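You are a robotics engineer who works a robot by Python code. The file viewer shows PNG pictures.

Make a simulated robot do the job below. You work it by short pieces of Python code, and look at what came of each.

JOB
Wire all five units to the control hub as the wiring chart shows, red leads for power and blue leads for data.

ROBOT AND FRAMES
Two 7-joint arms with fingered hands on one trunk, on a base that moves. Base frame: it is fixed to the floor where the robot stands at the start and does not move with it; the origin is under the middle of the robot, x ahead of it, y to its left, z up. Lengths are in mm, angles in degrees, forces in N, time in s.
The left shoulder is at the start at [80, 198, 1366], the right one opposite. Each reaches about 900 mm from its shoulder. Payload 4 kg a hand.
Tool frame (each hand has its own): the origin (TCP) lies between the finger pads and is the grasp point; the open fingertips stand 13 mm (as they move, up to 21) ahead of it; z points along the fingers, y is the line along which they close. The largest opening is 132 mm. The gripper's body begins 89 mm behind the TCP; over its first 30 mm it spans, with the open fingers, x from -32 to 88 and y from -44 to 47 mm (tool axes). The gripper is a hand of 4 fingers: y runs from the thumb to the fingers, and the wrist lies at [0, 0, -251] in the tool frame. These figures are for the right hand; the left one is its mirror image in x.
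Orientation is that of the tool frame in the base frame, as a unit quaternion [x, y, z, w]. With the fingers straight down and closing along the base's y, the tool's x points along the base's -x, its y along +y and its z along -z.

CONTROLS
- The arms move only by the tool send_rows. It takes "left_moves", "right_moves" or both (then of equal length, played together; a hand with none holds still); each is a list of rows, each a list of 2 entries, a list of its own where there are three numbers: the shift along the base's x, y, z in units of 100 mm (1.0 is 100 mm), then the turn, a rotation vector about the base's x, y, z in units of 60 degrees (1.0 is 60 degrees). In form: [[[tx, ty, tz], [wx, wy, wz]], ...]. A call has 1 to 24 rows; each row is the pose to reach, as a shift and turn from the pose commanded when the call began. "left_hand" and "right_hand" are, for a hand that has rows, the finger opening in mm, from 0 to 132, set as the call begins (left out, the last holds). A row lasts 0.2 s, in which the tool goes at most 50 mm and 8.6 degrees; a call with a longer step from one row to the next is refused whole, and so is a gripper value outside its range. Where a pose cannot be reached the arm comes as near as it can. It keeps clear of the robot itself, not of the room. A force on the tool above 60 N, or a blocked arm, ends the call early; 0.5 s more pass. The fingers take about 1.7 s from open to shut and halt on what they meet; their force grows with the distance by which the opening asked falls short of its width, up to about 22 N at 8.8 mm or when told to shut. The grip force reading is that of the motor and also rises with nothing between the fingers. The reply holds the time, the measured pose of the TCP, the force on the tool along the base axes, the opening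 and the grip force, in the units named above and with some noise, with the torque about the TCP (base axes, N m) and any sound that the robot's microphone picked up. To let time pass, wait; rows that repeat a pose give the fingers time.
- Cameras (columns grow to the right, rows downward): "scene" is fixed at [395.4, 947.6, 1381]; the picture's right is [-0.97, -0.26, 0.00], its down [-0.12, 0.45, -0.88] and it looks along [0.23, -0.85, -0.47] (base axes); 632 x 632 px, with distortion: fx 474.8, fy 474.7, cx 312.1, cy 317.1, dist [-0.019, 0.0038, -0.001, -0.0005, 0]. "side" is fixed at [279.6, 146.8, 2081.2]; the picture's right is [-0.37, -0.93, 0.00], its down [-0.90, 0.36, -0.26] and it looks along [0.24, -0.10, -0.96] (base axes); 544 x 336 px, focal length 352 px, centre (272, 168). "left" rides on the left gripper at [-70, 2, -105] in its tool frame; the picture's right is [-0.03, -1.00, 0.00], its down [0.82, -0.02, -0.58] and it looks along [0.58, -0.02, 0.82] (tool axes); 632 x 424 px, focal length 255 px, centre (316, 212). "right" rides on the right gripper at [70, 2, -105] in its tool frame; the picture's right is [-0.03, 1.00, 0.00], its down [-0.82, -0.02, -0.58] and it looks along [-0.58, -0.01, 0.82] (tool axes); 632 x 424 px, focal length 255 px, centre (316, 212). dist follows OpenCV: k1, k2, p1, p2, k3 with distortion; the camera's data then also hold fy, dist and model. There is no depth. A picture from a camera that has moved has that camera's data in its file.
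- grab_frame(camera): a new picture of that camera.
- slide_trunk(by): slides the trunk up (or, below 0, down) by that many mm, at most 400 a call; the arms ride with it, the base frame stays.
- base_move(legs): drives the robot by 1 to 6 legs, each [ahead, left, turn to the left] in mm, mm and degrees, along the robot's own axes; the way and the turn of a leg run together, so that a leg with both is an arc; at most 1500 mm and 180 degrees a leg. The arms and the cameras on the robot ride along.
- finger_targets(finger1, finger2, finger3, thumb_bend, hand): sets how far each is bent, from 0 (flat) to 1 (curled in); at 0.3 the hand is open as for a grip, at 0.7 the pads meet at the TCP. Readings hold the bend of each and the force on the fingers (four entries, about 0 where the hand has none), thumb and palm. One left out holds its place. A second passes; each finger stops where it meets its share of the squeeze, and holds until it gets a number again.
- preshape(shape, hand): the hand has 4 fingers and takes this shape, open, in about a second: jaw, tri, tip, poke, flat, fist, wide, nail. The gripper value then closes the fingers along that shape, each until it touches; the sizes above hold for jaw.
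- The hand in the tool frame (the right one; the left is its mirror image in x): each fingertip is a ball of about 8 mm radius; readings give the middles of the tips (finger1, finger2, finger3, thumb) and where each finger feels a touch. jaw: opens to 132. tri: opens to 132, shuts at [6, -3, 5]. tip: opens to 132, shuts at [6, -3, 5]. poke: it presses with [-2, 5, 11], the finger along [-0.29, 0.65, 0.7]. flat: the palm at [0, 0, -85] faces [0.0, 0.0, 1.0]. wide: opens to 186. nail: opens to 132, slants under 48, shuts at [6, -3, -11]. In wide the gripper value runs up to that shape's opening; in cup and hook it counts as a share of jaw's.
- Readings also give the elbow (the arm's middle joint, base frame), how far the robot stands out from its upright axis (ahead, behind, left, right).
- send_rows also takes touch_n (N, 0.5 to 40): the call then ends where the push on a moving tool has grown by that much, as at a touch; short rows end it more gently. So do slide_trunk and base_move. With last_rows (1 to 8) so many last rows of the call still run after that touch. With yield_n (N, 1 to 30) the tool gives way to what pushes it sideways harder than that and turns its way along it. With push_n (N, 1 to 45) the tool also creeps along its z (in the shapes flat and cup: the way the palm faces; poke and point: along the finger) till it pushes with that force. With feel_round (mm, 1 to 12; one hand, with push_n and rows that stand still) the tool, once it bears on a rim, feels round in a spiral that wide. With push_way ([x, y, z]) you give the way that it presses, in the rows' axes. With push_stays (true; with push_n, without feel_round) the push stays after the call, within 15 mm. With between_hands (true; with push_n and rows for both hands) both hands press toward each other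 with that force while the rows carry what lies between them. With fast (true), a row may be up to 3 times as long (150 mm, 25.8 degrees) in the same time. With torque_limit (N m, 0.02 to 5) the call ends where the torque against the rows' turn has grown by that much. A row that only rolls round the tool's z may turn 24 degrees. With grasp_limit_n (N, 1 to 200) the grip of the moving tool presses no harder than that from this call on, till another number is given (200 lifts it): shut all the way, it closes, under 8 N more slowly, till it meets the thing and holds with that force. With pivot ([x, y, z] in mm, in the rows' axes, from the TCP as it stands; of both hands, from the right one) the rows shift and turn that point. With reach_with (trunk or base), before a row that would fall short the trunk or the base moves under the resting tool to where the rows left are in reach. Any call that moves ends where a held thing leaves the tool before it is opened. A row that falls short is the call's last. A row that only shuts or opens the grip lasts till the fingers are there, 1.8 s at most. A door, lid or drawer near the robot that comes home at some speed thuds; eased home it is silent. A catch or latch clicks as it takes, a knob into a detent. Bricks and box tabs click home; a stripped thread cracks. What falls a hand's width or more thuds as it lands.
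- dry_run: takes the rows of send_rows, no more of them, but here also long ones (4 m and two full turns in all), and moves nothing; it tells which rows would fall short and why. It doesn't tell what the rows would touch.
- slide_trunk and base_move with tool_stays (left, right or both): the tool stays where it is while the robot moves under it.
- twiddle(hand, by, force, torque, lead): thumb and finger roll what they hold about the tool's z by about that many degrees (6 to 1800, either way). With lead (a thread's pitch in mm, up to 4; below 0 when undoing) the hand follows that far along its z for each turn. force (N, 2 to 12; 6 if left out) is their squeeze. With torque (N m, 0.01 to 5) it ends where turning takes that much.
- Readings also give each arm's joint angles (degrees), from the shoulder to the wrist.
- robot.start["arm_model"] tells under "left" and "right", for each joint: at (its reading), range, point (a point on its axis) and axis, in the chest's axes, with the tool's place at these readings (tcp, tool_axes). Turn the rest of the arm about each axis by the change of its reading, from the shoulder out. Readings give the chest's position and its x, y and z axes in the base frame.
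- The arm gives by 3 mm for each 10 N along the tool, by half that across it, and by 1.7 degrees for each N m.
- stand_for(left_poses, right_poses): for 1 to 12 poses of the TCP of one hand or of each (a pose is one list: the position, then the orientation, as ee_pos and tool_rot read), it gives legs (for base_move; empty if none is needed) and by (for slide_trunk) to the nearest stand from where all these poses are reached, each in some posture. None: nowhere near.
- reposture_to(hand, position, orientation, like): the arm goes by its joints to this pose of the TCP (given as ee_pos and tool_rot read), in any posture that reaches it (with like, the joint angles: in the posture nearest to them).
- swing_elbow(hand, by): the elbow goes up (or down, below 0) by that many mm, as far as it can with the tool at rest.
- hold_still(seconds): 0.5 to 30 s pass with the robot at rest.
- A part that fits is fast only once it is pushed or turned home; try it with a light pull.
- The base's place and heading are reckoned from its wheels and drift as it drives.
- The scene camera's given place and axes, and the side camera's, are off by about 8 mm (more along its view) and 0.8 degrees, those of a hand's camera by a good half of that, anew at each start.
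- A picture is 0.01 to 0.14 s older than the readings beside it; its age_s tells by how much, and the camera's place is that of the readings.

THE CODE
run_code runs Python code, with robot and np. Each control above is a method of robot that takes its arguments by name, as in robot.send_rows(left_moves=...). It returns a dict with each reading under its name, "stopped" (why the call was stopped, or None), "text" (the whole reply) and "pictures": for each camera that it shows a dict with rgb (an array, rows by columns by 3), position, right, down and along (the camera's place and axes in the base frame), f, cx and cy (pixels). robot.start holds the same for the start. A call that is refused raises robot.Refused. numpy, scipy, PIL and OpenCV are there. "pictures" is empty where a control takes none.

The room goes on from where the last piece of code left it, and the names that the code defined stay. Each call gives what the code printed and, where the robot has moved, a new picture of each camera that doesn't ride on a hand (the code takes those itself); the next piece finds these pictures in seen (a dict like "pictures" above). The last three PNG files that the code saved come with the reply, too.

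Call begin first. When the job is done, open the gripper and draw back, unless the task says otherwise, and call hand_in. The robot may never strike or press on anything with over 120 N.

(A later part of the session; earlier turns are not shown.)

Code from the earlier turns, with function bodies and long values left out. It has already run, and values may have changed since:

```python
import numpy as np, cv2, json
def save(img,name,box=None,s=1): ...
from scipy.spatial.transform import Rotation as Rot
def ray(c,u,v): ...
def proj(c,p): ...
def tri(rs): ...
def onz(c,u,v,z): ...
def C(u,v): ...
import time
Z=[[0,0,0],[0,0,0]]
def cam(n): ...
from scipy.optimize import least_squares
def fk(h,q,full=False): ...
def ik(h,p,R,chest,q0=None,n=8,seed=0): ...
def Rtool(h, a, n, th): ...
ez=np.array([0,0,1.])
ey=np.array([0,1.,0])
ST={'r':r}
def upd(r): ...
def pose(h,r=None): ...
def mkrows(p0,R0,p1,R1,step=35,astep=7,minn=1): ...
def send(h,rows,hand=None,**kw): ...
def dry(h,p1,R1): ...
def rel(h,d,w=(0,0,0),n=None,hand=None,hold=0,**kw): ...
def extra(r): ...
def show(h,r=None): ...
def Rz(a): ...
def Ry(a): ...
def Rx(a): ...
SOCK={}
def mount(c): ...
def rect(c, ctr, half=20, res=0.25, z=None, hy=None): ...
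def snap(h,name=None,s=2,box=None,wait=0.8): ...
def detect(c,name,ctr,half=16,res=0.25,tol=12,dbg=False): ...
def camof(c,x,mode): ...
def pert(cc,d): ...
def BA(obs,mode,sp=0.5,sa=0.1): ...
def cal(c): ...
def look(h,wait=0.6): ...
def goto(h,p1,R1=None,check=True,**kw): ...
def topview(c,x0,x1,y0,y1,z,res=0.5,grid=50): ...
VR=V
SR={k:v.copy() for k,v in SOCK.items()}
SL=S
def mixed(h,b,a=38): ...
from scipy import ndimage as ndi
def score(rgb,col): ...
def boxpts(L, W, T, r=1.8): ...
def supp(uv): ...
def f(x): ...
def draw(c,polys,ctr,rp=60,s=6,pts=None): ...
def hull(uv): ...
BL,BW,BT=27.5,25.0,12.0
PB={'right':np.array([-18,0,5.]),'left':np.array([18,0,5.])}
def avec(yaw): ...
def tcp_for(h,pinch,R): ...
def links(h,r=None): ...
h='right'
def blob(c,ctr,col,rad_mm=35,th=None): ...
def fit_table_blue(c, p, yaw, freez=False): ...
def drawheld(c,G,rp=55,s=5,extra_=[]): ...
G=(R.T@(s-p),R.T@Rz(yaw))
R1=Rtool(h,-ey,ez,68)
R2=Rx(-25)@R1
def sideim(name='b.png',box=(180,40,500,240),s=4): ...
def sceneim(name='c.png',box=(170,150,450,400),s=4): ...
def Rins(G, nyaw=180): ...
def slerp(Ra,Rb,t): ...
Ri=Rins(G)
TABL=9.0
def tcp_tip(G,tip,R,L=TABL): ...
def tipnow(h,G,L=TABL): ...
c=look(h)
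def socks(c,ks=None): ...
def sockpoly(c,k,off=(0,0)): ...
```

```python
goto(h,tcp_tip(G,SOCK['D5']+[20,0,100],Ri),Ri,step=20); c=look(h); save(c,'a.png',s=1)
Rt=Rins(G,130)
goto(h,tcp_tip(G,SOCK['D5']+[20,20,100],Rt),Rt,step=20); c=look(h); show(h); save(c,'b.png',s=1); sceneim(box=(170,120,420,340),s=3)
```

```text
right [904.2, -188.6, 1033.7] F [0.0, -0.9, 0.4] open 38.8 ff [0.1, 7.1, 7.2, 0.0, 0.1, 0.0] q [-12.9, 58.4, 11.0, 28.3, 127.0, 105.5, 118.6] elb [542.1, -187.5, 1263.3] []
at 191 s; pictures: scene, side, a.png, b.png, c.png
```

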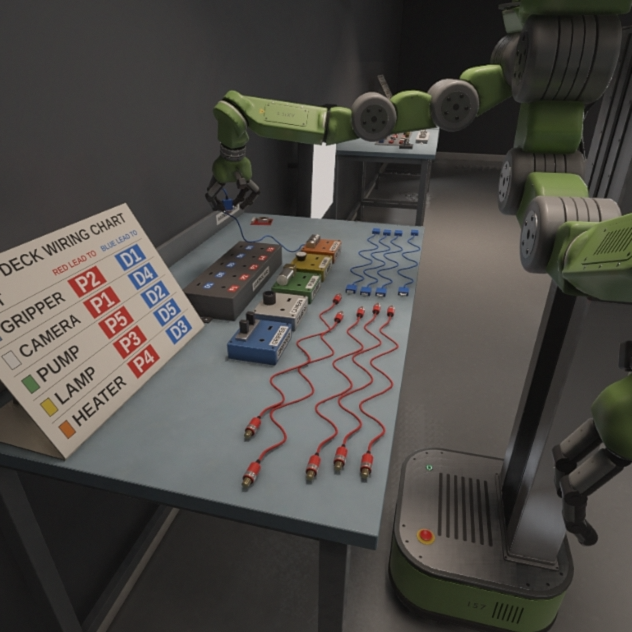

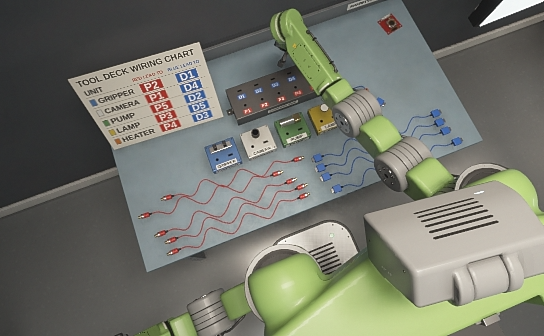

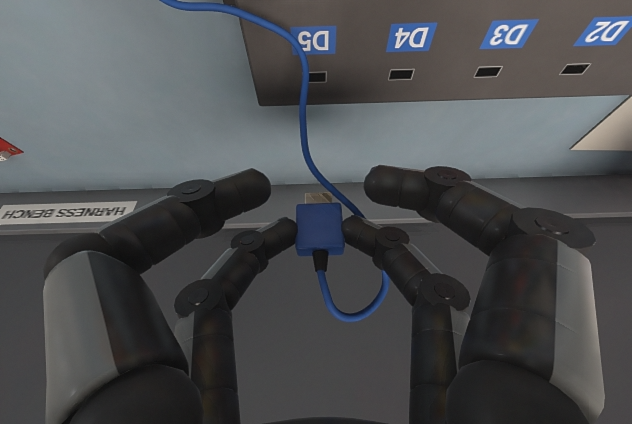

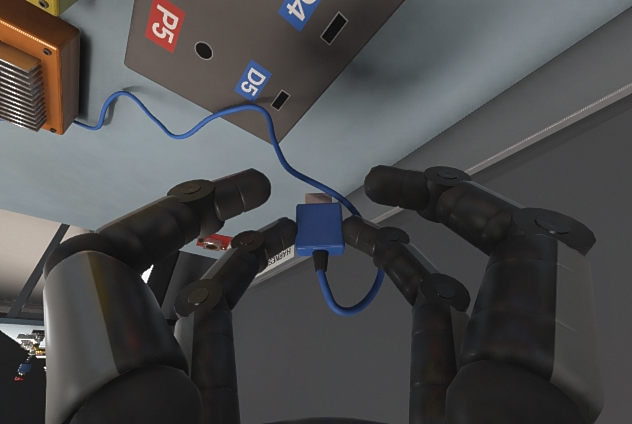

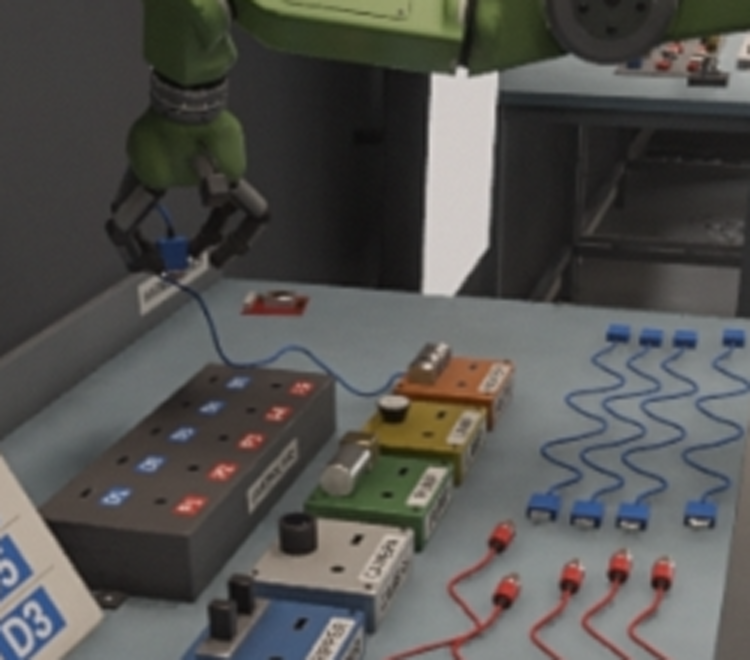

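```python
goto(h,tcp_tip(G,SOCK['D5']+[-15,5,45],Rt),Rt,step=15); c=look(h); save(c,'a.png',s=1)
goto(h,tcp_tip(G,SOCK['D5']+[-20,0,10],Rt),Rt,step=15); c=look(h); show(h); save(c,'b.png',s=1); sceneim(box=(170,150,370,320),s=4)
```

```text
right [860.6, -209.5, 942.5] F [0.8, 0.8, -1.3] open 38.8 ff [0.0, 7.2, 7.0, 0.0, 0.0, 0.0] q [-11.5, 40.3, 15.5, 40.0, 129.4, 102.7, 119.1] elb [496.5, -203.0, 1183.5] []
at 194 s; pictures: scene, side, a.png, b.png, c.png
```

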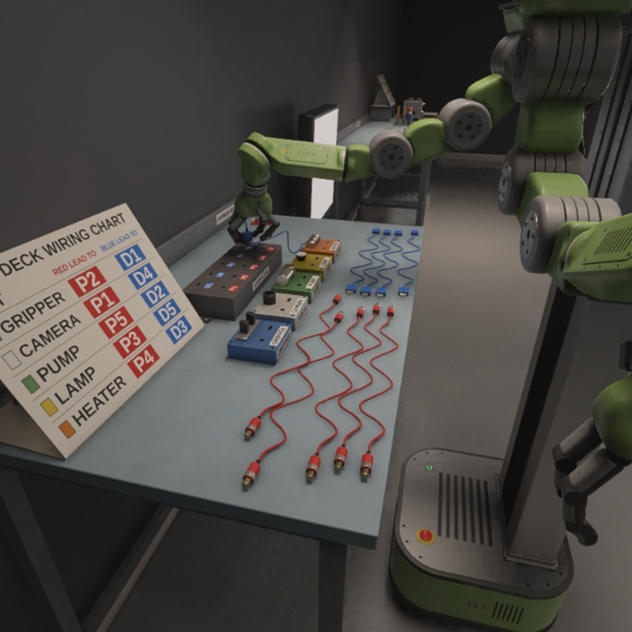

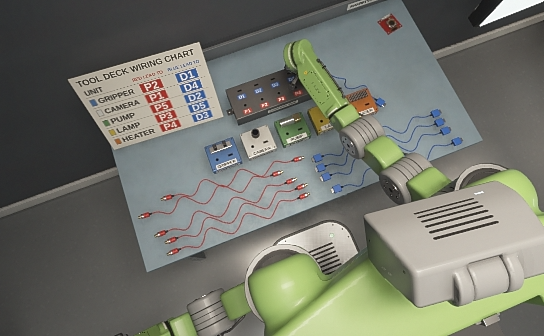

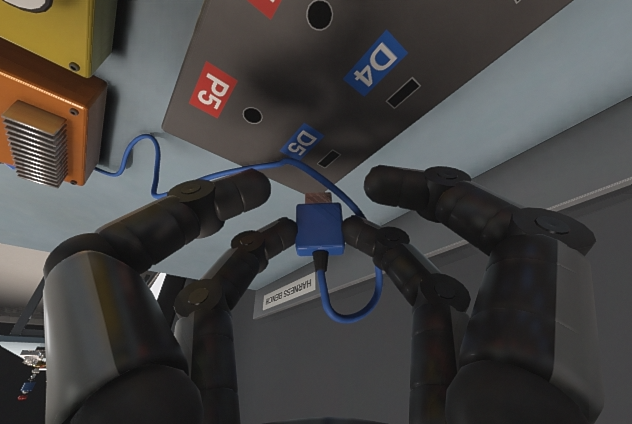

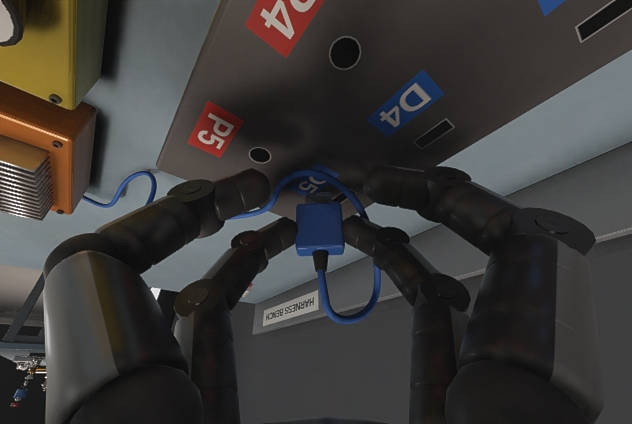

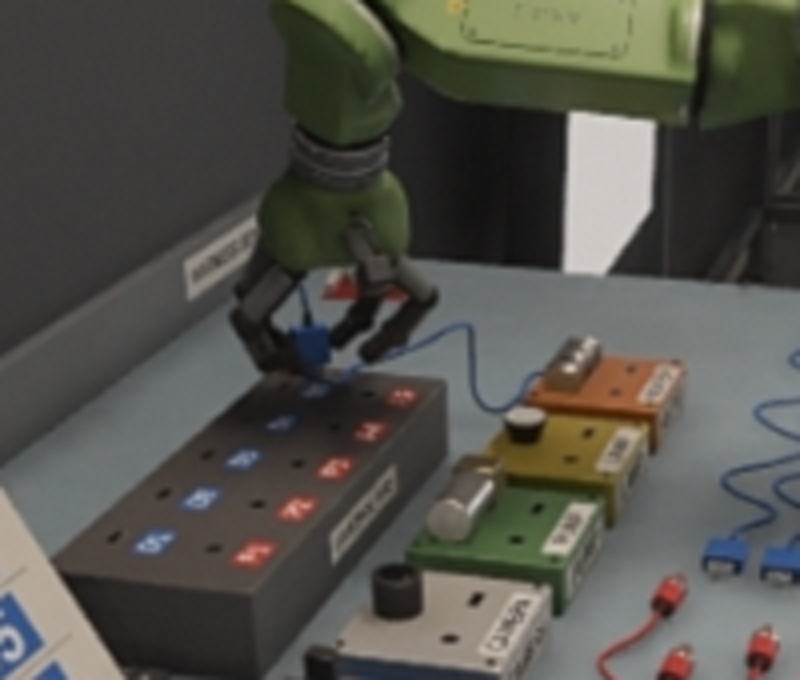

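```python
goto(h,tcp_tip(G,SOCK['D5']+[0,0,8],Ri),Ri,step=10,astep=5); c=look(h); show(h); print(tipnow(h,G)-SOCK['D5'],socks(c))
save(c,'a.png',s=1); save(drawheld(c,G,70,6,[sockpoly(c,'D5')]),'b.png'); sceneim(box=(200,180,330,300),s=5)
```

```text
right [874.8, -225.4, 943.8] F [-0.7, -0.5, -0.7] open 38.8 ff [0.0, 7.3, 7.2, 0.0, 0.1, 0.0] q [-3.1, 29.7, 22.6, 47.6, 151.2, 93.1, 65.3] elb [474.2, -244.1, 1160.1] []
[ 0.17  0.53 10.19] {'D3': array([0.35, 0.54]), 'P4': array([-0.15, -0.08]), 'P5': array([-0.11, -0.59])}
at 197 s; pictures: scene, side, a.png, b.png, c.png
```

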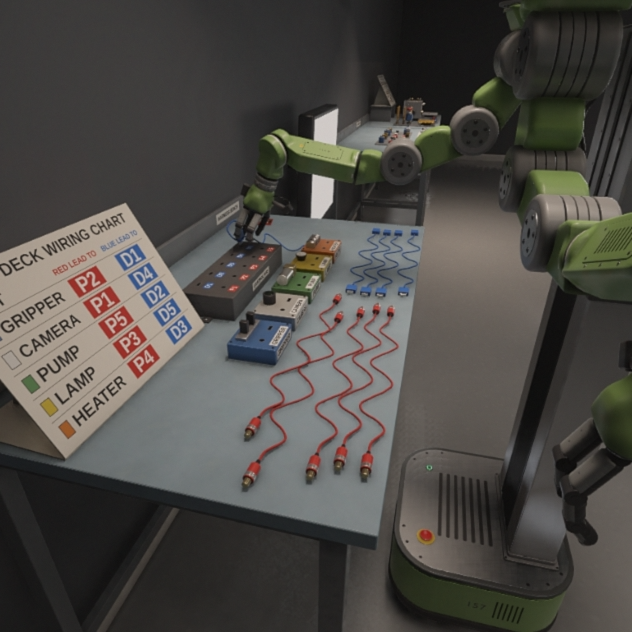

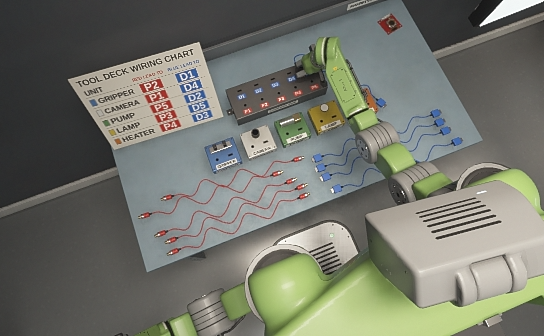

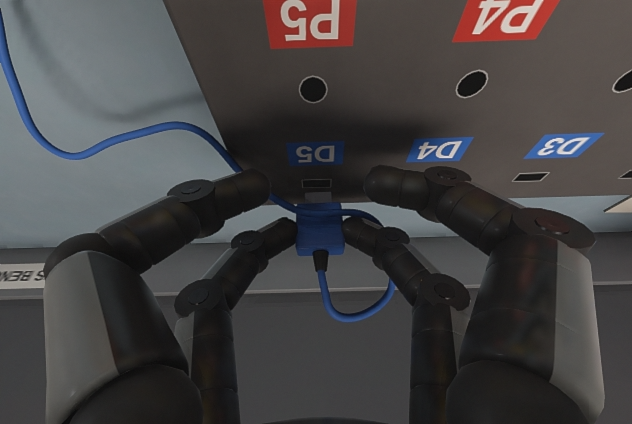

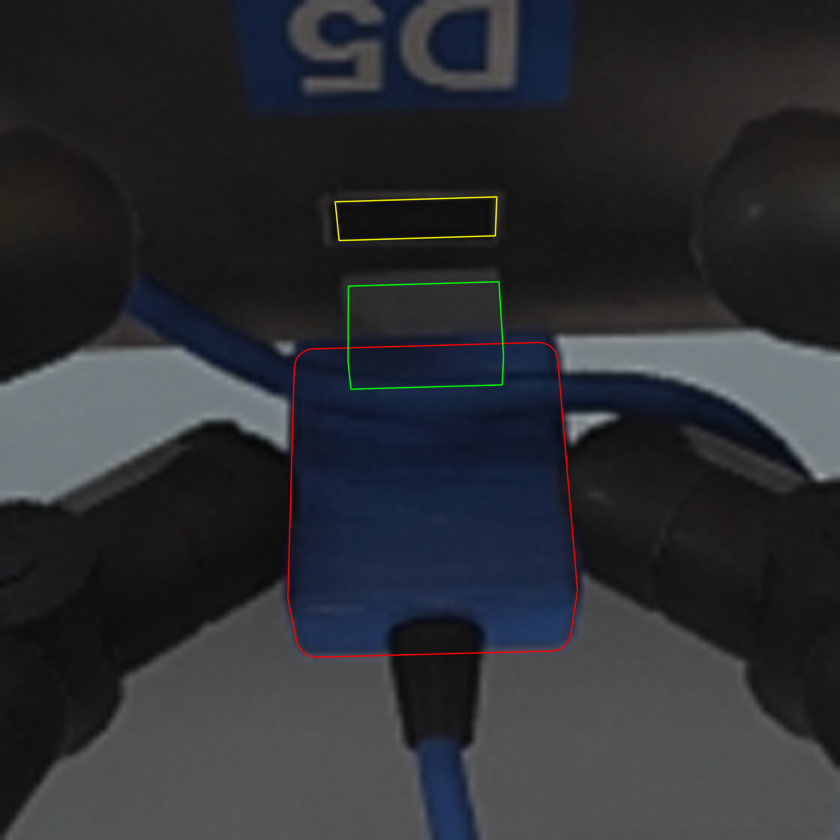

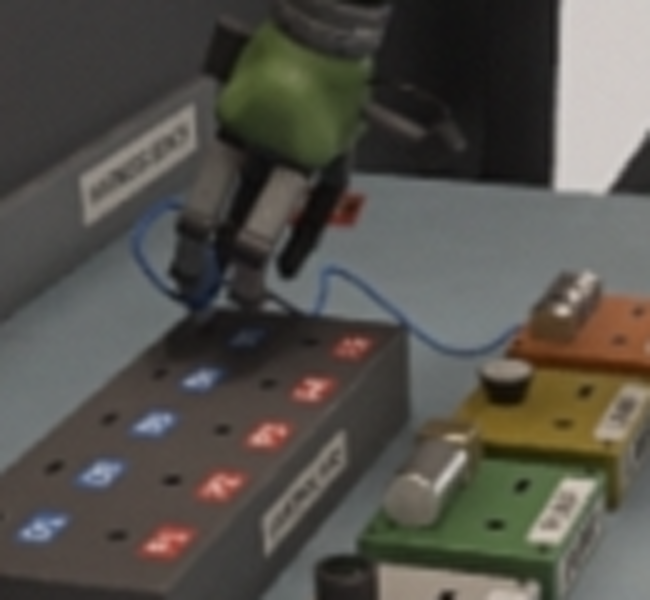

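```python
BW=25.8; BPTS=boxpts(BL,BW,BT); TAB=np.array([[x,y,z] for x in(0,9) for y in(-7.7,7.7) for z in(-2.5,2.5)])
def lookn(h,n=3,wait=0.5):
    c=look(h,wait); acc=c['rgb'].astype(np.float32)
    for i in range(n-1): acc+=cam(h)['rgb']
    c['rgb']=(acc/n+.5).astype(np.uint8); c['rgbf']=acc/n; return c
def profile(img,A,B,rng=5,st=0.2,n=14):
    d=(B-A)/np.linalg.norm(B-A); nn=np.array([d[1],-d[0]]); ts=np.arange(-rng,rng+1e-6,st)
    P_=A[None,None]+(B-A)[None,None]*np.linspace(0,1,n)[:,None,None]+nn[None,None]*ts[None,:,None]
    v=cv2.remap(img.astype(np.float32),P_[...,0].astype(np.float32),P_[...,1].astype(np.float32),cv2.INTER_CUBIC)
    return ts,v.mean(0),nn
def edge(img,A,B,rng=4,w0=6.0):
    ts,v,nn=profile(img,A,B,rng+1); v=v.reshape(len(ts),-1)
    g=np.linalg.norm(ndi.gaussian_filter1d(v,2.5,axis=0,order=1),axis=1); gw=g*np.exp(-(ts/w0)**2); gw[np.abs(ts)>rng]=0
    i=int(np.argmax(gw)); i=min(max(i,1),len(ts)-2); den=g[i-1]-2*g[i]+g[i+1]
    t=ts[i]+(0.2*0.5*(g[i-1]-g[i+1])/den if den<0 else 0); t=np.clip(t,ts[i]-.2,ts[i]+.2)
    return (A+B)/2+nn*t,nn,g[i]*5
# edges of the blue plug seen from rear-top: name, two ends
BE=[('tip',[9,-6,2.5],[9,6,2.5]),('tl',[4.5,7.7,2.5],[8,7.7,2.5]),('tr',[4.5,-7.7,2.5],[8,-7.7,2.5]),
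    ('shl',[-.4,8.7,5.4],[-.4,11,5.4]),('shr',[-.4,-8.7,5.4],[-.4,-11,5.4]),('shm',[-.4,-6,5.4],[-.4,6,5.4]),
    ('fl',[-2.5,12.9,4.6],[-7,12.9,4.6]),('fr',[-2.5,-12.9,4.6],[-7,-12.9,4.6]),('bl',[-23.5,12.9,4.6],[-26,12.9,4.6]),('br',[-23.5,-12.9,4.6],[-26,-12.9,4.6]),
    ('rl',[-27.3,5,-5],[-27.3,10.5,-5]),('rr',[-27.3,-5,-5],[-27.3,-10.5,-5])]
def Gmod(G,x,h):
    # x: pitch (tip toward camera side +), yaw, axial, lateral, normal, roll ; about the pinch
    Rl_=Rot.from_rotvec(np.radians([x[5],-x[0],x[1]])).as_matrix(); Rn=G[1]@Rl_
    pl=G[1].T@(PB[h]-G[0]); return (PB[h]-Rn@pl+Rn@np.array(x[2:5]),Rn)
def toW(c,G,pts): return np.atleast_2d(pts)@(c['tR']@G[1]).T+c['tp']+c['tR']@G[0]
def meas(c,G,E,rng=4):
    img=np.log(c.get('rgbf',c['rgb']).astype(np.float32)+12); out={}
    for nm,A,B in E:
        uv=proj(c,toW(c,G,[A,B])); q,nn,g=edge(img,uv[0],uv[1],rng); out[nm]=(q,nn,g,float((q-uv.mean(0))@nn))
    return out
def fit_held(c,G0,Gs,ref,E=BE,skip=(),sig=(6,4,0.5,0.7,0.15,0.5),verbose=True):
    # G0,ref: pose and edge offsets at pick-up ; Gs: start guess
    h=c['h']; Gc=Gs; x=np.zeros(6)
    for it in range(3):
        m=meas(c,Gc,E,4 if it==0 else 2.0)
        def f(x):
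            Gx=Gmod(G0,x,h); e=[]
            for nm,A,B in E:
                if nm in skip or nm not in ref: continue
                q,nn,g,_=m[nm]; e.append(((q-proj(c,toW(c,Gx,(np.array(A)+B)/2)))@nn-ref[nm])/0.25*min(1,g/0.15))
            return np.r_[e,x/np.array(sig)]
        o=least_squares(f,x,loss='soft_l1' if it==0 else 'cauchy',f_scale=1.5); x=o.x; Gc=Gmod(G0,x,h)
    if verbose: print('held: pitch,yaw,ax,lat,nrm,roll',x,'res',(o.fun[:-6]*0.25).round(1))
    return Gc
c=lookn(h); m=meas(c,G,BE); print({k:(round(v[3],1),round(v[2],2)) for k,v in m.items()})
G0=G; G=fit_held(c,G0,G0,{e[0]:0 for e in BE})
def bright(im,g=0.6): return (255*(im/255.)**g).astype(np.uint8)
save(bright(drawheld(c,G,50,8,[sockpoly(c,'D5')])),'b.png')
```

```text
{'tip': (-2.2, np.float32(0.63)), 'tl': (0.7, np.float32(0.39)), 'tr': (0.1, np.float32(0.38)), 'shl': (-1.2, np.float32(0.33)), 'shr': (2.0, np.float32(0.24)), 'shm': (-1.5, np.float32(0.37)), 'fl': (-0.1, np.float32(0.39)), 'fr': (-0.3, np.float32(0.28)), 'bl': (0.6, np.float32(0.48)), 'br': (-0.1, np.float32(0.52)), 'rl': (-0.4, np.float32(0.51)), 'rr': (0.6, np.float32(0.42))}
held: pitch,yaw,ax,lat,nrm,roll [ 4.97  0.71  0.07 -0.01  0.02  0.  ] res [ 0.1  0.1 -0.1 -0.2  0.6 -0.3  0.2 -0.3  0.2 -0.2  0.2 -0.3]
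at 198 s; pictures: scene, side, b.png
```

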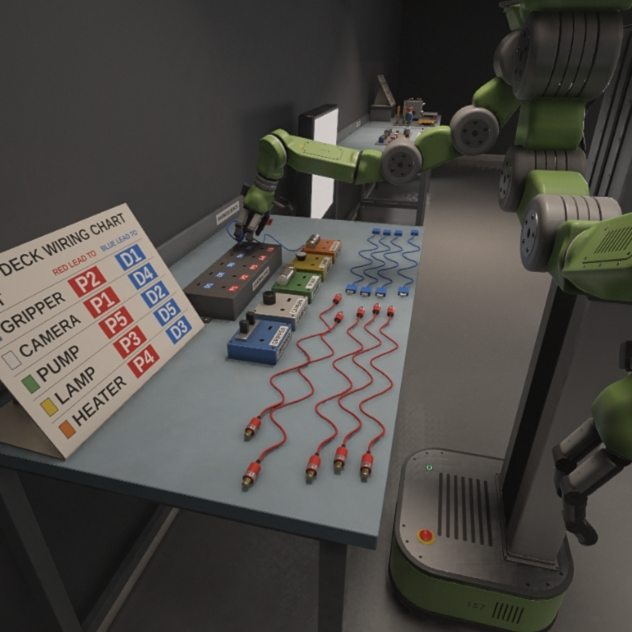

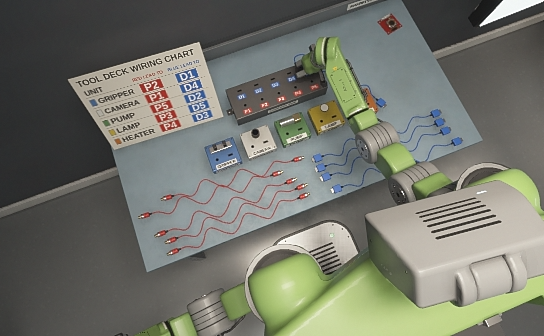

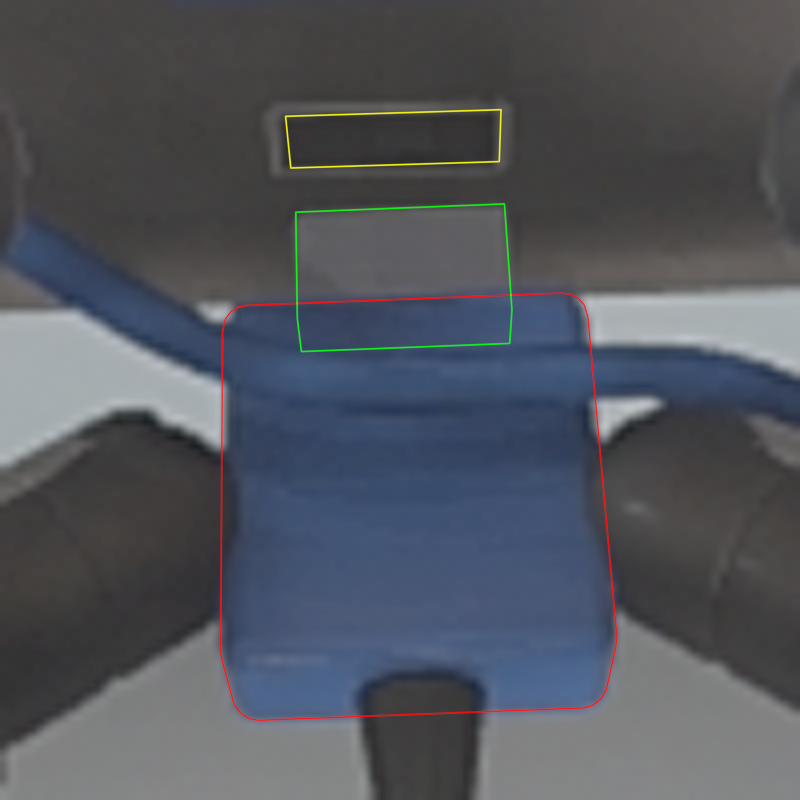

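```python
def sock_match(c,k,ctr,rng=5,dbg=False):
    uv=proj(c,ctr); d=(np.array(ctr)-c['position'])@c['along']
    if d<30: return None
    isD='D' in k; hx,hy=(3.3,8.4) if isD else (5.0,5.0); w=0.9; mg=2.0
    cs=proj(c,ctr+np.array([[sx*(hx+w+mg),sy*(hy+w+mg),0] for sx in(-1,1) for sy in(-1,1)]))
    u0,v0=np.floor(cs.min(0)).astype(int)-1; u1,v1=np.ceil(cs.max(0)).astype(int)+2
    if u0-rng<0 or v0-rng<0 or u1+rng>632 or v1+rng>424: return None
    s=4; U,Vv=np.meshgrid(u0+(np.arange((u1-u0)*s)+.5)/s-.5,v0+(np.arange((v1-v0)*s)+.5)/s-.5)
    D_=c['along']+((U-c['cx'])/c['f'])[...,None]*c['right']+((Vv-c['cy'])/c['f'])[...,None]*c['down']
    Pw=c['position']+D_*((ctr[2]-c['position'][2])/D_[...,2])[...,None]-ctr
    sd=np.maximum(np.abs(Pw[...,0])-hx,np.abs(Pw[...,1])-hy) if isD else np.hypot(Pw[...,0],Pw[...,1])-hx
    sg=(0.6 if c['h']=='right' else 0.95)*s
    Tin=ndi.gaussian_filter((sd<0)*1.,sg); Trim=ndi.gaussian_filter(((sd>=0)&(sd<w))*1.,sg); msk=sd<w+mg
    img=c.get('rgbf',c['rgb']).astype(np.float32).mean(2)
    big=cv2.resize(img[v0-rng:v1+rng,u0-rng:u1+rng],None,fx=s,fy=s,interpolation=cv2.INTER_CUBIC)
    A=np.stack([Tin[msk],Trim[msk]],1); N=np.stack([np.ones(msk.sum()),U[msk]-uv[0],Vv[msk]-uv[1]],1)
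    Qn,_=np.linalg.qr(N); A=A-Qn@(Qn.T@A); Qa,Ra=np.linalg.qr(A)
    def corr(vec):
        T=np.zeros(msk.shape,np.float32); T[msk]=vec; return cv2.matchTemplate(big,T,cv2.TM_CCORR)
    big-=big.mean(); ca=np.stack([corr(Qa[:,i]) for i in range(2)]); cn=np.stack([corr(Qn[:,i]) for i in range(3)])
    tot=cv2.matchTemplate(big*big,msk.astype(np.float32),cv2.TM_CCORR)-(cn**2).sum(0)
    coef=np.tensordot(np.linalg.inv(Ra),ca,1); sc=(ca**2).sum(0)/np.maximum(tot,1e-3)*((coef[0]<0.15*coef[1])&(coef[1]-coef[0]>3))
    j,i=np.unravel_index(np.argmax(sc),sc.shape)
    if i in(0,sc.shape[1]-1) or j in(0,sc.shape[0]-1): return None
    def pk(a,b,c_): den=a-2*b+c_; return 0.5*(a-c_)/den if den<0 else 0
    return uv+np.array([i+pk(*sc[j,i-1:i+2]),j+pk(*sc[j-1:j+2,i])])/s-rng,float(sc[j,i])
OFF={'right':np.zeros(3),'left':np.zeros(3)}; MAP={'right':SR,'left':SL}
MAP['left']['heatD']=MAP['left']['heatP']+[-0.25,-50,0]
def locate(c,k,rng=5,minsc=0.72,verbose=True,maxd=330,skip=()):
    h=c['h']; M=MAP[h]; ob=[]
    for kk in M:
        if kk in skip or np.linalg.norm(M[kk]-M[k])>maxd: continue
        m=sock_match(c,kk,M[kk]+OFF[h],rng)
        if m and m[1]>minsc: ob.append((kk,)+m)
    def f(x): return np.concatenate([(proj(c,M[k]+Rz(x[3])@(M[kk]-M[k])+x[:3])-uv)/(0.15 if kk==k else 0.2+0.002*np.linalg.norm(M[kk]-M[k])) for kk,uv,_ in ob]+[(x[:3]-OFF[h])/1.5,[x[3]/0.5]])
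    o=least_squares(f,np.r_[OFF[h],0],loss='soft_l1')
    if verbose: print('sock',k,'off',o.x,[(kk,round(s_,2)) for kk,_,s_ in ob],'res',np.abs(o.fun[:-4]).max().round(1) if ob else None)
    return M[k]+o.x[:3],o.x[3],ob
t0=time.time(); sp,syaw,ob=locate(c,'D5'); print(time.time()-t0, tipnow(h,G)-sp)
for cc in VR[4:7]: locate(cal(cc),'D3')
```

```text
sock D5 off [-0.75 -0.43  0.71 -0.05] [('D3', 0.93), ('D5', 0.76)] res 0.2
0.5105223655700684 [-1.22  0.75  9.22]
sock D3 off [ 0.14 -0.35  0.05 -0.05] [('P2', 0.88), ('D2', 0.92), ('P3', 0.8), ('D3', 0.93), ('P4', 0.79), ('D4', 0.94), ('P5', 0.8), ('D5', 0.92)] res 0.3
sock D3 off [0.16 0.5  0.19 0.07] [('D1', 0.93), ('D2', 0.9), ('D3', 0.88), ('D4', 0.89), ('D5', 0.94)] res 0.5
sock D3 off [0.32 0.18 0.49 0.04] [('P1', 0.89), ('D1', 0.93), ('P2', 0.83), ('D2', 0.94), ('P3', 0.85), ('D3', 0.94), ('D4', 0.95)] res 0.2
at 198 s; pictures: none, as the robot has not moved
```

```python
import inspect
SD={'P':(5.0,5.0,0.9),'D':(3.3,8.4,0.9)}
def sock_match(c,k,ctr,rng=5,dbg=False):
    uv=proj(c,ctr); d=(np.array(ctr)-c['position'])@c['along']
    if d<30: return None
    isD='D' in k; hx,hy,w=SD['D' if isD else 'P']; mg=2.0
    cs=proj(c,ctr+np.array([[sx*(hx+w+mg),sy*(hy+w+mg),0] for sx in(-1,1) for sy in(-1,1)]))
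    u0,v0=np.floor(cs.min(0)).astype(int)-1; u1,v1=np.ceil(cs.max(0)).astype(int)+2
    if u0-rng<0 or v0-rng<0 or u1+rng>632 or v1+rng>424: return None
    s=4; U,Vv=np.meshgrid(u0+(np.arange((u1-u0)*s)+.5)/s-.5,v0+(np.arange((v1-v0)*s)+.5)/s-.5)
    D_=c['along']+((U-c['cx'])/c['f'])[...,None]*c['right']+((Vv-c['cy'])/c['f'])[...,None]*c['down']
    Pw=c['position']+D_*((ctr[2]-c['position'][2])/D_[...,2])[...,None]-ctr
    sd=np.maximum(np.abs(Pw[...,0])-hx,np.abs(Pw[...,1])-hy) if isD else np.hypot(Pw[...,0],Pw[...,1])-hx
    sg=(0.6 if c['h']=='right' else 0.95)*s
    Tin=ndi.gaussian_filter((sd<0)*1.,sg); Trim=ndi.gaussian_filter(((sd>=0)&(sd<w))*1.,sg); msk=sd<w+mg
    img=c.get('rgbf',c['rgb']).astype(np.float32).mean(2)
    big=cv2.resize(img[v0-rng:v1+rng,u0-rng:u1+rng],None,fx=s,fy=s,interpolation=cv2.INTER_CUBIC)
    A=np.stack([Tin[msk],Trim[msk]],1); N=np.stack([np.ones(msk.sum()),U[msk]-uv[0],Vv[msk]-uv[1]],1)
    Qn,_=np.linalg.qr(N); A=A-Qn@(Qn.T@A); Qa,Ra=np.linalg.qr(A)
    def corr(vec):
        T=np.zeros(msk.shape,np.float32); T[msk]=vec; return cv2.matchTemplate(big,T,cv2.TM_CCORR)
    big-=big.mean(); ca=np.stack([corr(Qa[:,i]) for i in range(2)]); cn=np.stack([corr(Qn[:,i]) for i in range(3)])
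    tot=cv2.matchTemplate(big*big,msk.astype(np.float32),cv2.TM_CCORR)-(cn**2).sum(0)
    coef=np.tensordot(np.linalg.inv(Ra),ca,1); sc=(ca**2).sum(0)/np.maximum(tot,1e-3)*((coef[0]<0.15*coef[1])&(coef[1]-coef[0]>3))
    j,i=np.unravel_index(np.argmax(sc),sc.shape)
    if i in(0,sc.shape[1]-1) or j in(0,sc.shape[0]-1): return None
    def pk(a,b,c_): den=a-2*b+c_; return 0.5*(a-c_)/den if den<0 else 0
    return uv+np.array([i+pk(*sc[j,i-1:i+2]),j+pk(*sc[j-1:j+2,i])])/s-rng,float(sc[j,i])
for r_ in (4.5,4.7,4.9):
    for w in (0.5,0.7):
        SD['P']=(r_,r_,w); print(r_,w,[round(sock_match(c,k,SR[k])[1],3) for k in('P5','P4')],round(sock_match(cal(VR[7]),'gripP',SR['gripP'])[1],3))
for hx in (2.9,3.1,3.3):
    for hy in (8.1,8.3,8.5):
        SD['D']=(hx,hy,0.7); print(hx,hy,[round(sock_match(cal(VR[i]),k,SR[k])[1],3) for i,k in((5,'D3'),(1,'lampD'),(2,'heatD'))])
```

```text
4.5 0.5 [0.526, 0.56] 0.92
4.5 0.7 [0.583, 0.618] 0.921
4.7 0.5 [0.598, 0.641] 0.929
4.7 0.7 [0.629, 0.663] 0.919
4.9 0.5 [0.636, 0.671] 0.935
4.9 0.7 [0.587, 0.628] 0.938
2.9 8.1 [0.613, 0.956, 0.908]
2.9 8.3 [0.631, 0.962, 0.936]
2.9 8.5 [0.626, 0.936, 0.908]
3.1 8.1 [0.673, 0.976, 0.948]
3.1 8.3 [0.722, 0.969, 0.94]
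3.1 8.5 [0.737, 0.954, 0.925]
3.3 8.1 [0.744, 0.966, 0.934]
3.3 8.3 [0.814, 0.972, 0.942]
3.3 8.5 [0.849, 0.97, 0.942]
at 198 s; pictures: none, as the robot has not moved
```

```python
SD={'P':(5.0,5.0,0.9),'D':(3.3,8.4,0.9)}
ims=[rect(c,SR['P5']+[-.7,-.4,.7],10,0.05)[0],rect(cal(VR[6]),SR['P3'],10,0.05)[0],rect(cal(VR[7]),SR['pumpP'],10,0.05)[0],rect(cal(VR[2]),SR['heatD'],10,0.05)[0]]
save(bright(np.hstack(ims)),'a.png')
im=rect(c,SR['P5']+[-.7,-.4,.7],10,0.25)[0].mean(2); print(im[40].round())
```

```text
[ 60.  60.  60.  60.  60.  59.  59.  59.  59.  60.  60.  60.  59.  56.  57.  81. 105. 113.  84.  39.  18.  17.  21.  24.  24.  23.  24.  23.  23.  22.  23.
  23.  23.  23.  23.  23.  23.  22.  23.  23.  23.  23.  23.  23.  23.  23.  23.  23.  23.  23.  22.  22.  23.  23.  23.  23.  23.  24.  21.  16.  20.  43.
  96. 118.  87.  63.  55.  54.  57.  57.  57.  57.  56.  56.  56.  57.  57.  56.  56.  56.]
at 198 s; pictures: a.png
```

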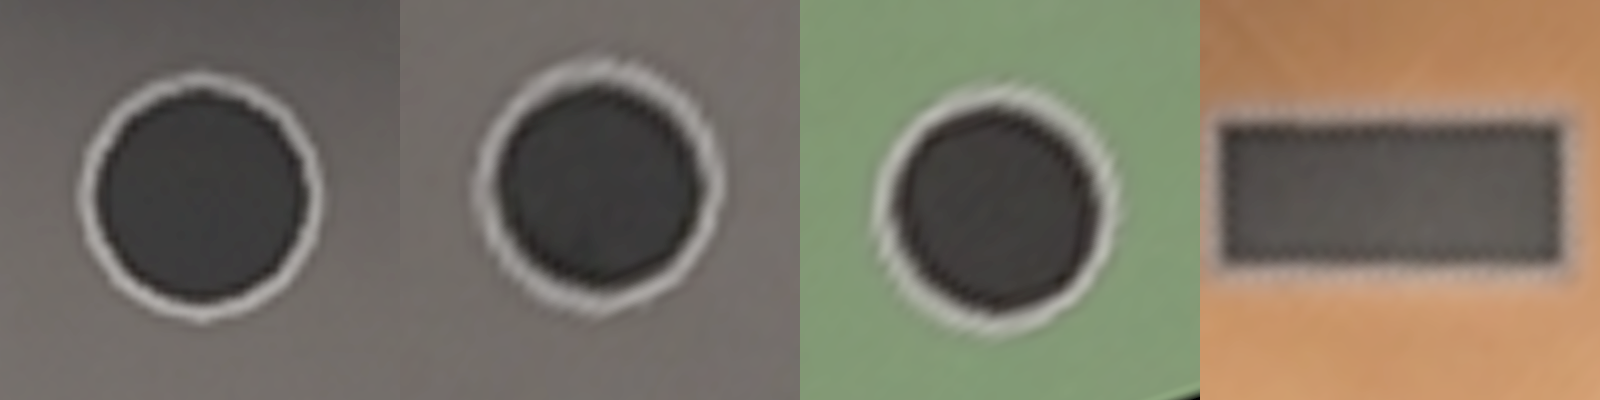

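```python
SD={'P':(5.35,5.35,0.75),'D':(3.55,8.6,0.75)}
REF0={e[0]:0 for e in BE}
def relpose(h,p1,R1,n=2,**kw):
    p,R=pose(h); w=Rot.from_matrix(R1@R.T).as_rotvec(degrees=True); d=p1-p
    return rel(h,d,w,n=max(n,int(np.ceil(np.linalg.norm(w)/4)),int(np.ceil(np.linalg.norm(d)/12))),**kw)
def align(h,k,G0,G,ref,zup=4,iters=3,E=BE,L=TABL,nyaw=180,skip=(),tol=0.35):
    for it in range(iters+1):
        c=lookn(h,2); G=fit_held(c,G0,G,ref,E,skip=skip); sp,sy,ob=locate(c,k)
        e=tipnow(h,G,L)-sp; R1=Rins(G,nyaw+sy); da=np.degrees(Rot.from_matrix(R1@pose(h)[1].T).magnitude())
        print('  err',e,'angle',round(da,2))
        if it==iters or (np.linalg.norm(e[:2])<tol and da<1.0 and abs(e[2]-zup)<1.5): break
        if da<0.6: R1=pose(h)[1]
        relpose(h,tcp_tip(G,sp+[0,0,zup],R1,L),R1)
    return G,c,sp
G,c,sp=align(h,'D5',G0,G,REF0,zup=5)
im1=bright(drawheld(c,G,50,6,[sockpoly(c,'D5')]))
r=rel(h,[0,0,-16],n=16,touch_n=3); c=lookn(h,2); r=ST['r']; print(tipnow(h,G)-sp,r[h+'_mean force'],r[h+'_finger forces'])
save(np.hstack([im1,bright(drawheld(c,G,50,6))]),'b.png')
```

```text
held: pitch,yaw,ax,lat,nrm,roll [ 4.86  0.72  0.1  -0.01  0.01 -0.01] res [ 0.1  0.1 -0.  -0.2  0.6 -0.3  0.4 -0.2  0.2 -0.2  0.2 -0.3]
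sock D5 off [-0.54 -0.48  0.64  0.02] [('D3', 0.93), ('P4', 0.95), ('P5', 0.94), ('D5', 0.83)] res 0.5
  err [-1.39  0.79  9.26] angle 4.62
held: pitch,yaw,ax,lat,nrm,roll [ 4.74  0.72  0.1  -0.03  0.02  0.04] res [ 0.1  0.2 -0.1 -0.4  0.7 -0.5  0.4 -0.2  0.2 -0.2  0.2 -0.3]
sock D5 off [ 1.03  1.33 -0.97 -0.09] [('D3', 0.91), ('P4', 0.94), ('P5', 0.89)] res 0.6
  err [-0.97 -0.6   5.63] angle 0.13
held: pitch,yaw,ax,lat,nrm,roll [ 6.74  0.67  0.05 -0.03  0.03 -0.03] res [ 0.1  0.2 -0.3 -0.2  0.5 -0.2  0.5 -0.4  0.1 -0.1  0.4 -0.5]
sock D5 off [-0.03 -0.55 -0.03  0.06] [('P5', 0.87)] res 0.0
  err [0.48 0.01 2.44] angle 2.12
held: pitch,yaw,ax,lat,nrm,roll [ 4.81  0.95  0.18 -0.01  0.01  0.02] res [ 0.1 -0.1  0.3 -0.2  0.2 -0.5  0.5 -0.1  0.1 -0.2  0.3 -0.5]
sock D5 off [ 0.63  0.64 -0.82  0.04] [('D3', 0.9), ('P4', 0.95), ('P5', 0.9), ('D5', 0.73)] res 0.3
  err [ 0.01 -0.23  7.1 ] angle 2.23
STOPPED stopped in row 12 (right hand): the force on the tool changed by as much as was asked; the commanded pose now lies on the row's line, as far along as the tool got
[ 1.21 -1.53 -1.3 ] [-0.37, -0.42, 0.35] [0.0, 7.9, 7.7, 0.0, 0.0, 0.0]
at 206 s; pictures: scene, side, b.png
```

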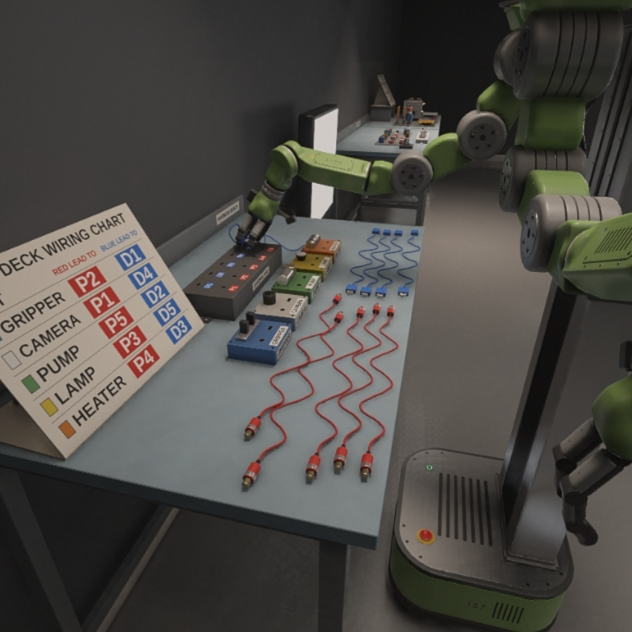

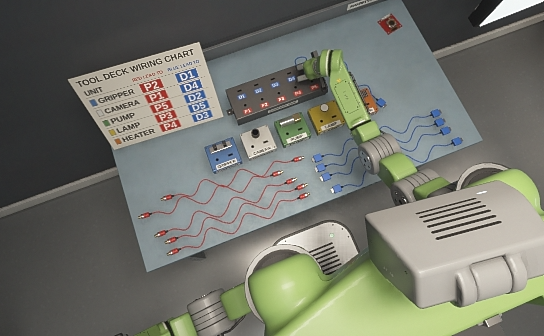

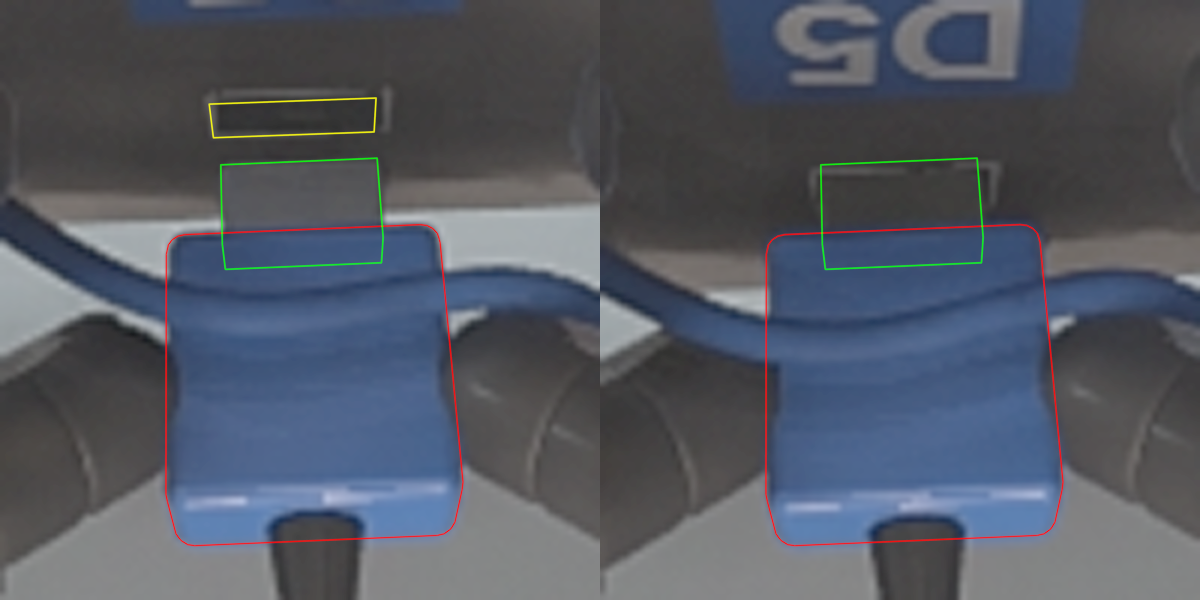

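```python
G1=fit_held(c,G0,G,REF0,skip=('tip','tl','tr')); sp,sy,ob=locate(c,'D5',skip=('D5',)); print(tipnow(h,G1)-sp)
r=rel(h,[0,0,-10],n=12,touch_n=7); print(r[h+'_wrist_force'],extra(r)); c=lookn(h,2); r=ST['r']; print(r[h+'_mean force'],r[h+'_finger forces'])
G1=fit_held(c,G0,G,REF0,skip=('tip','tl','tr')); sp,sy,ob=locate(c,'D5',skip=('D5',)); print(tipnow(h,G1)-sp)
save(bright(drawheld(c,G1,50,6)),'b.png')
```

```text
held: pitch,yaw,ax,lat,nrm,roll [ 1.53  0.84  0.12 -0.14 -0.03 -0.09] res [ 0.2  1.2  0.1  0.   0.   0.2 -0.5 -0.2 -0. ]
sock D5 off [ 1.56 -0.52 -0.24  0.04] [('D3', 0.9), ('P4', 0.9), ('P5', 0.87)] res 0.2
[ 1.78 -0.17 -1.54]
STOPPED stopped in row 11 (right hand): the force on the tool changed by as much as was asked; the commanded pose now lies on the row's line, as far along as the tool got
[-0.3, 0.3, 2.5] ["stopped in row 11 (right hand): the force on the tool changed by as much as was asked; the commanded pose now lies on the row's line, as far along as the tool got"]
[0.27, -0.31, 1.81] [0.0, 7.9, 7.9, 0.0, 0.0, 0.0]
held: pitch,yaw,ax,lat,nrm,roll [ 1.41  0.7  -0.33 -0.04 -0.04 -0.2 ] res [ 0.6  0.9 -0.1  0.1 -0.   0.1 -0.3  0.  -0.1]
sock D5 off [ 0.13  0.17 -0.12 -0.09] [('D3', 0.9), ('P4', 0.95), ('P5', 0.91)] res 0.4
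[ 2.11  0.01 -3.79]
at 209 s; pictures: scene, side, b.png
```

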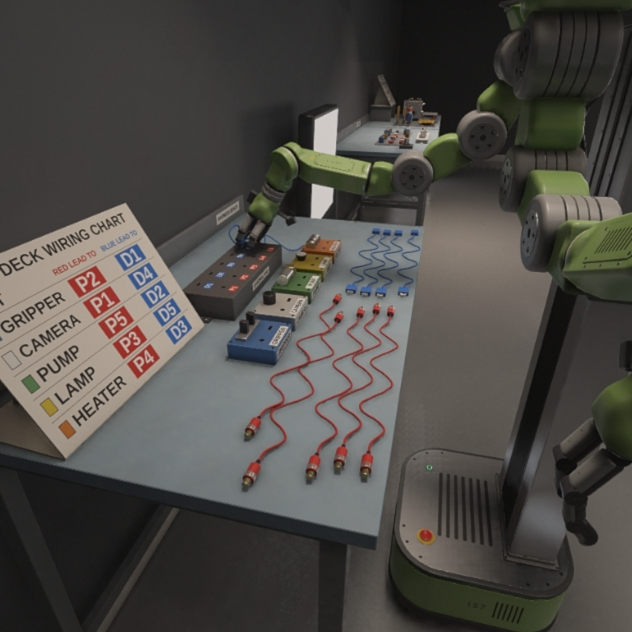

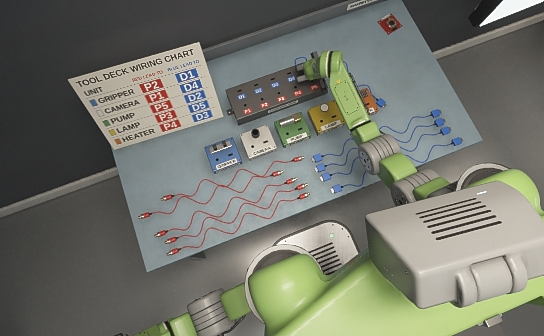

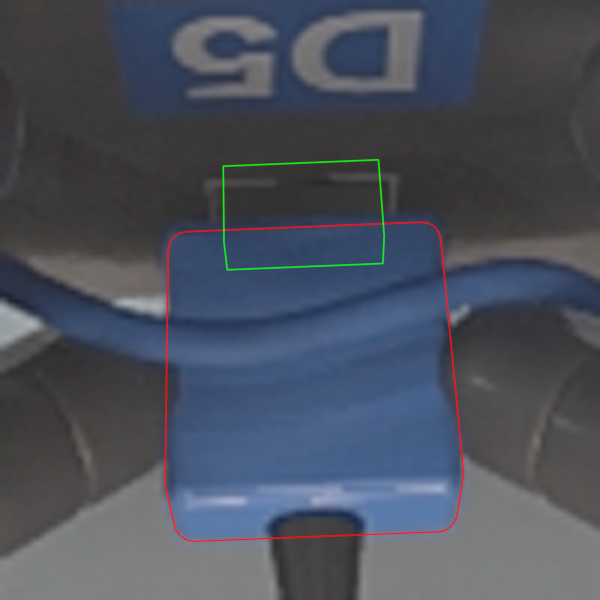

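```python
p0,_=pose(h)
r=send(h,[Z]*8,push_n=11,push_way=[0,0,-1]); print(r['stopped'],r[h+'_wrist_force'],r.get(h+'_mean force'),extra(r),pose(h)[0]-p0,r[h+'_finger forces'],r[h+'_fingertips'])
c=lookn(h,2); r=ST['r']; print(r[h+'_mean force'],extra(r))
G1=fit_held(c,G0,G,REF0,skip=('tip','tl','tr'),sig=(6,4,2,0.7,0.15,0.5)); sp,sy,ob=locate(c,'D5',skip=('D5',)); print(tipnow(h,G1)-sp)
save(bright(drawheld(c,G1,50,6)),'b.png')
```

```text
None [-0.9, -0.7, 9.7] [-0.91, -0.29, 7.89] [] [ 0.   0.6 -1.8] [0.1, 8.9, 9.1, 0.0, 0.0, 0.0] [[17.8, 27.1, -11.2], [-17.7, 18.1, 3.0], [-17.7, -17.9, 4.5], [18.4, -26.4, -10.3]]
[-0.97, 0.26, 9.17] []
held: pitch,yaw,ax,lat,nrm,roll [-21.2    2.32   2.89  -0.6    0.    -0.02] res [-0.1 -0.1  0.1 -1.9  0.1  0.1 -2.3  0.1  0.7]
sock D5 off [-0.01  0.72  0.61 -0.09] [('D3', 0.89), ('P4', 0.94), ('P5', 0.9)] res 0.7
[12.96 -0.13 -4.91]
at 212 s; pictures: scene, side, b.png
```

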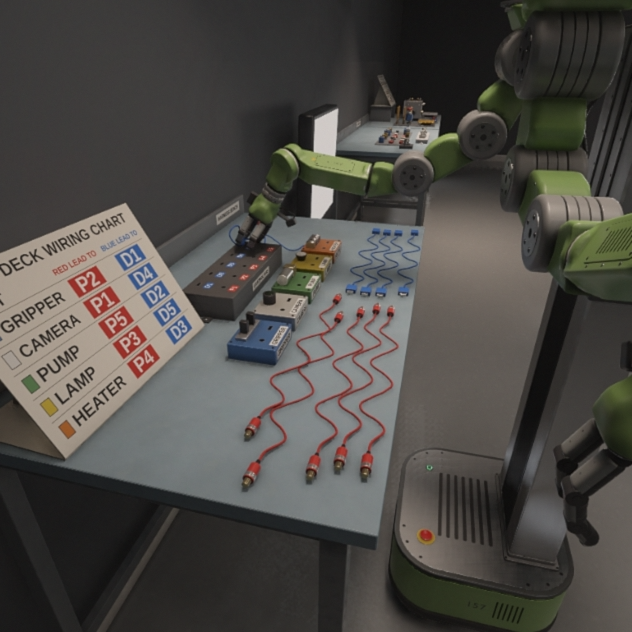

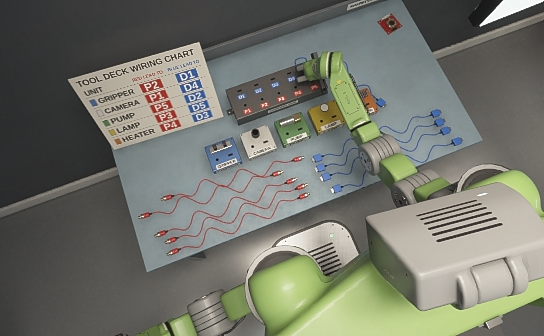

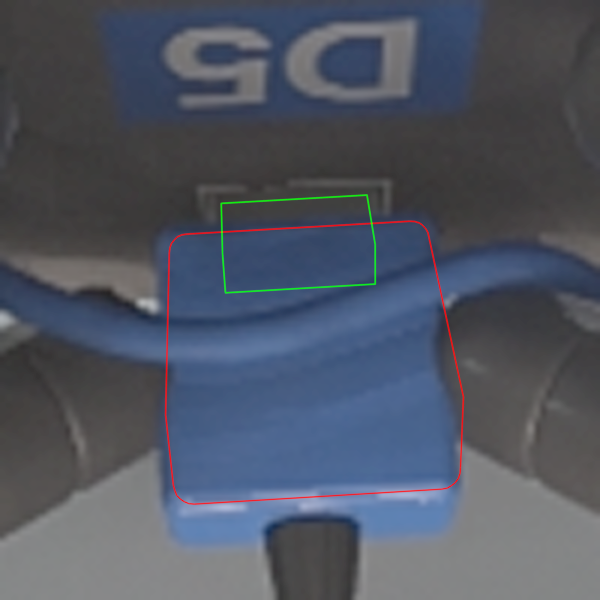

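```python
def gapview(c,k,rp=40,s=7):
    ctr=MAP[c['h']][k]+OFF[c['h']]+[0,0,14]; return bright(draw(c,[],ctr,rp,s))
ims=[]
for dx in (-2,-1.5,2,1.5):
    p0,_=pose(h)
    r=send(h,[[[dx/200,0,0],[0,0,0]],[[dx/100,0,0],[0,0,0]]]+[[[dx/100,0,0],[0,0,0]]]*4,push_n=11,push_way=[0,0,-1])
    c=lookn(h,2); r2=ST['r']; sp,sy,ob=locate(c,'D5',skip=('D5',),verbose=False); p,R=pose(h)
    print(dx,r['stopped'],extra(r),'F',r2[h+'_mean force'],'pinch-sock',p+R@PB[h]-sp,r2[h+'_finger forces']); ims.append(gapview(c,'D5',s=5))
save(np.hstack(ims),'b.png')
```

```text
-2 None [] F [-0.93, 0.14, 8.76] pinch-sock [-5.37  0.01 15.71] [0.0, 8.8, 8.8, 0.1, 0.0, 0.0]
-1.5 None [] F [1.52, -0.17, 9.94] pinch-sock [-5.96 -0.02 13.86] [0.0, 9.0, 8.5, 0.0, 1.3, 0.0]
2 None [] F [-1.69, -0.58, 10.73] pinch-sock [-5.28  0.01 13.52] [0.0, 8.9, 8.9, 0.0, 1.6, 0.0]
1.5 None [] F [-3.14, -0.49, 10.73] pinch-sock [-4.06  0.06 13.32] [0.2, 8.8, 9.1, 0.0, 1.8, 0.1]
at 219 s; pictures: scene, side, b.png
```

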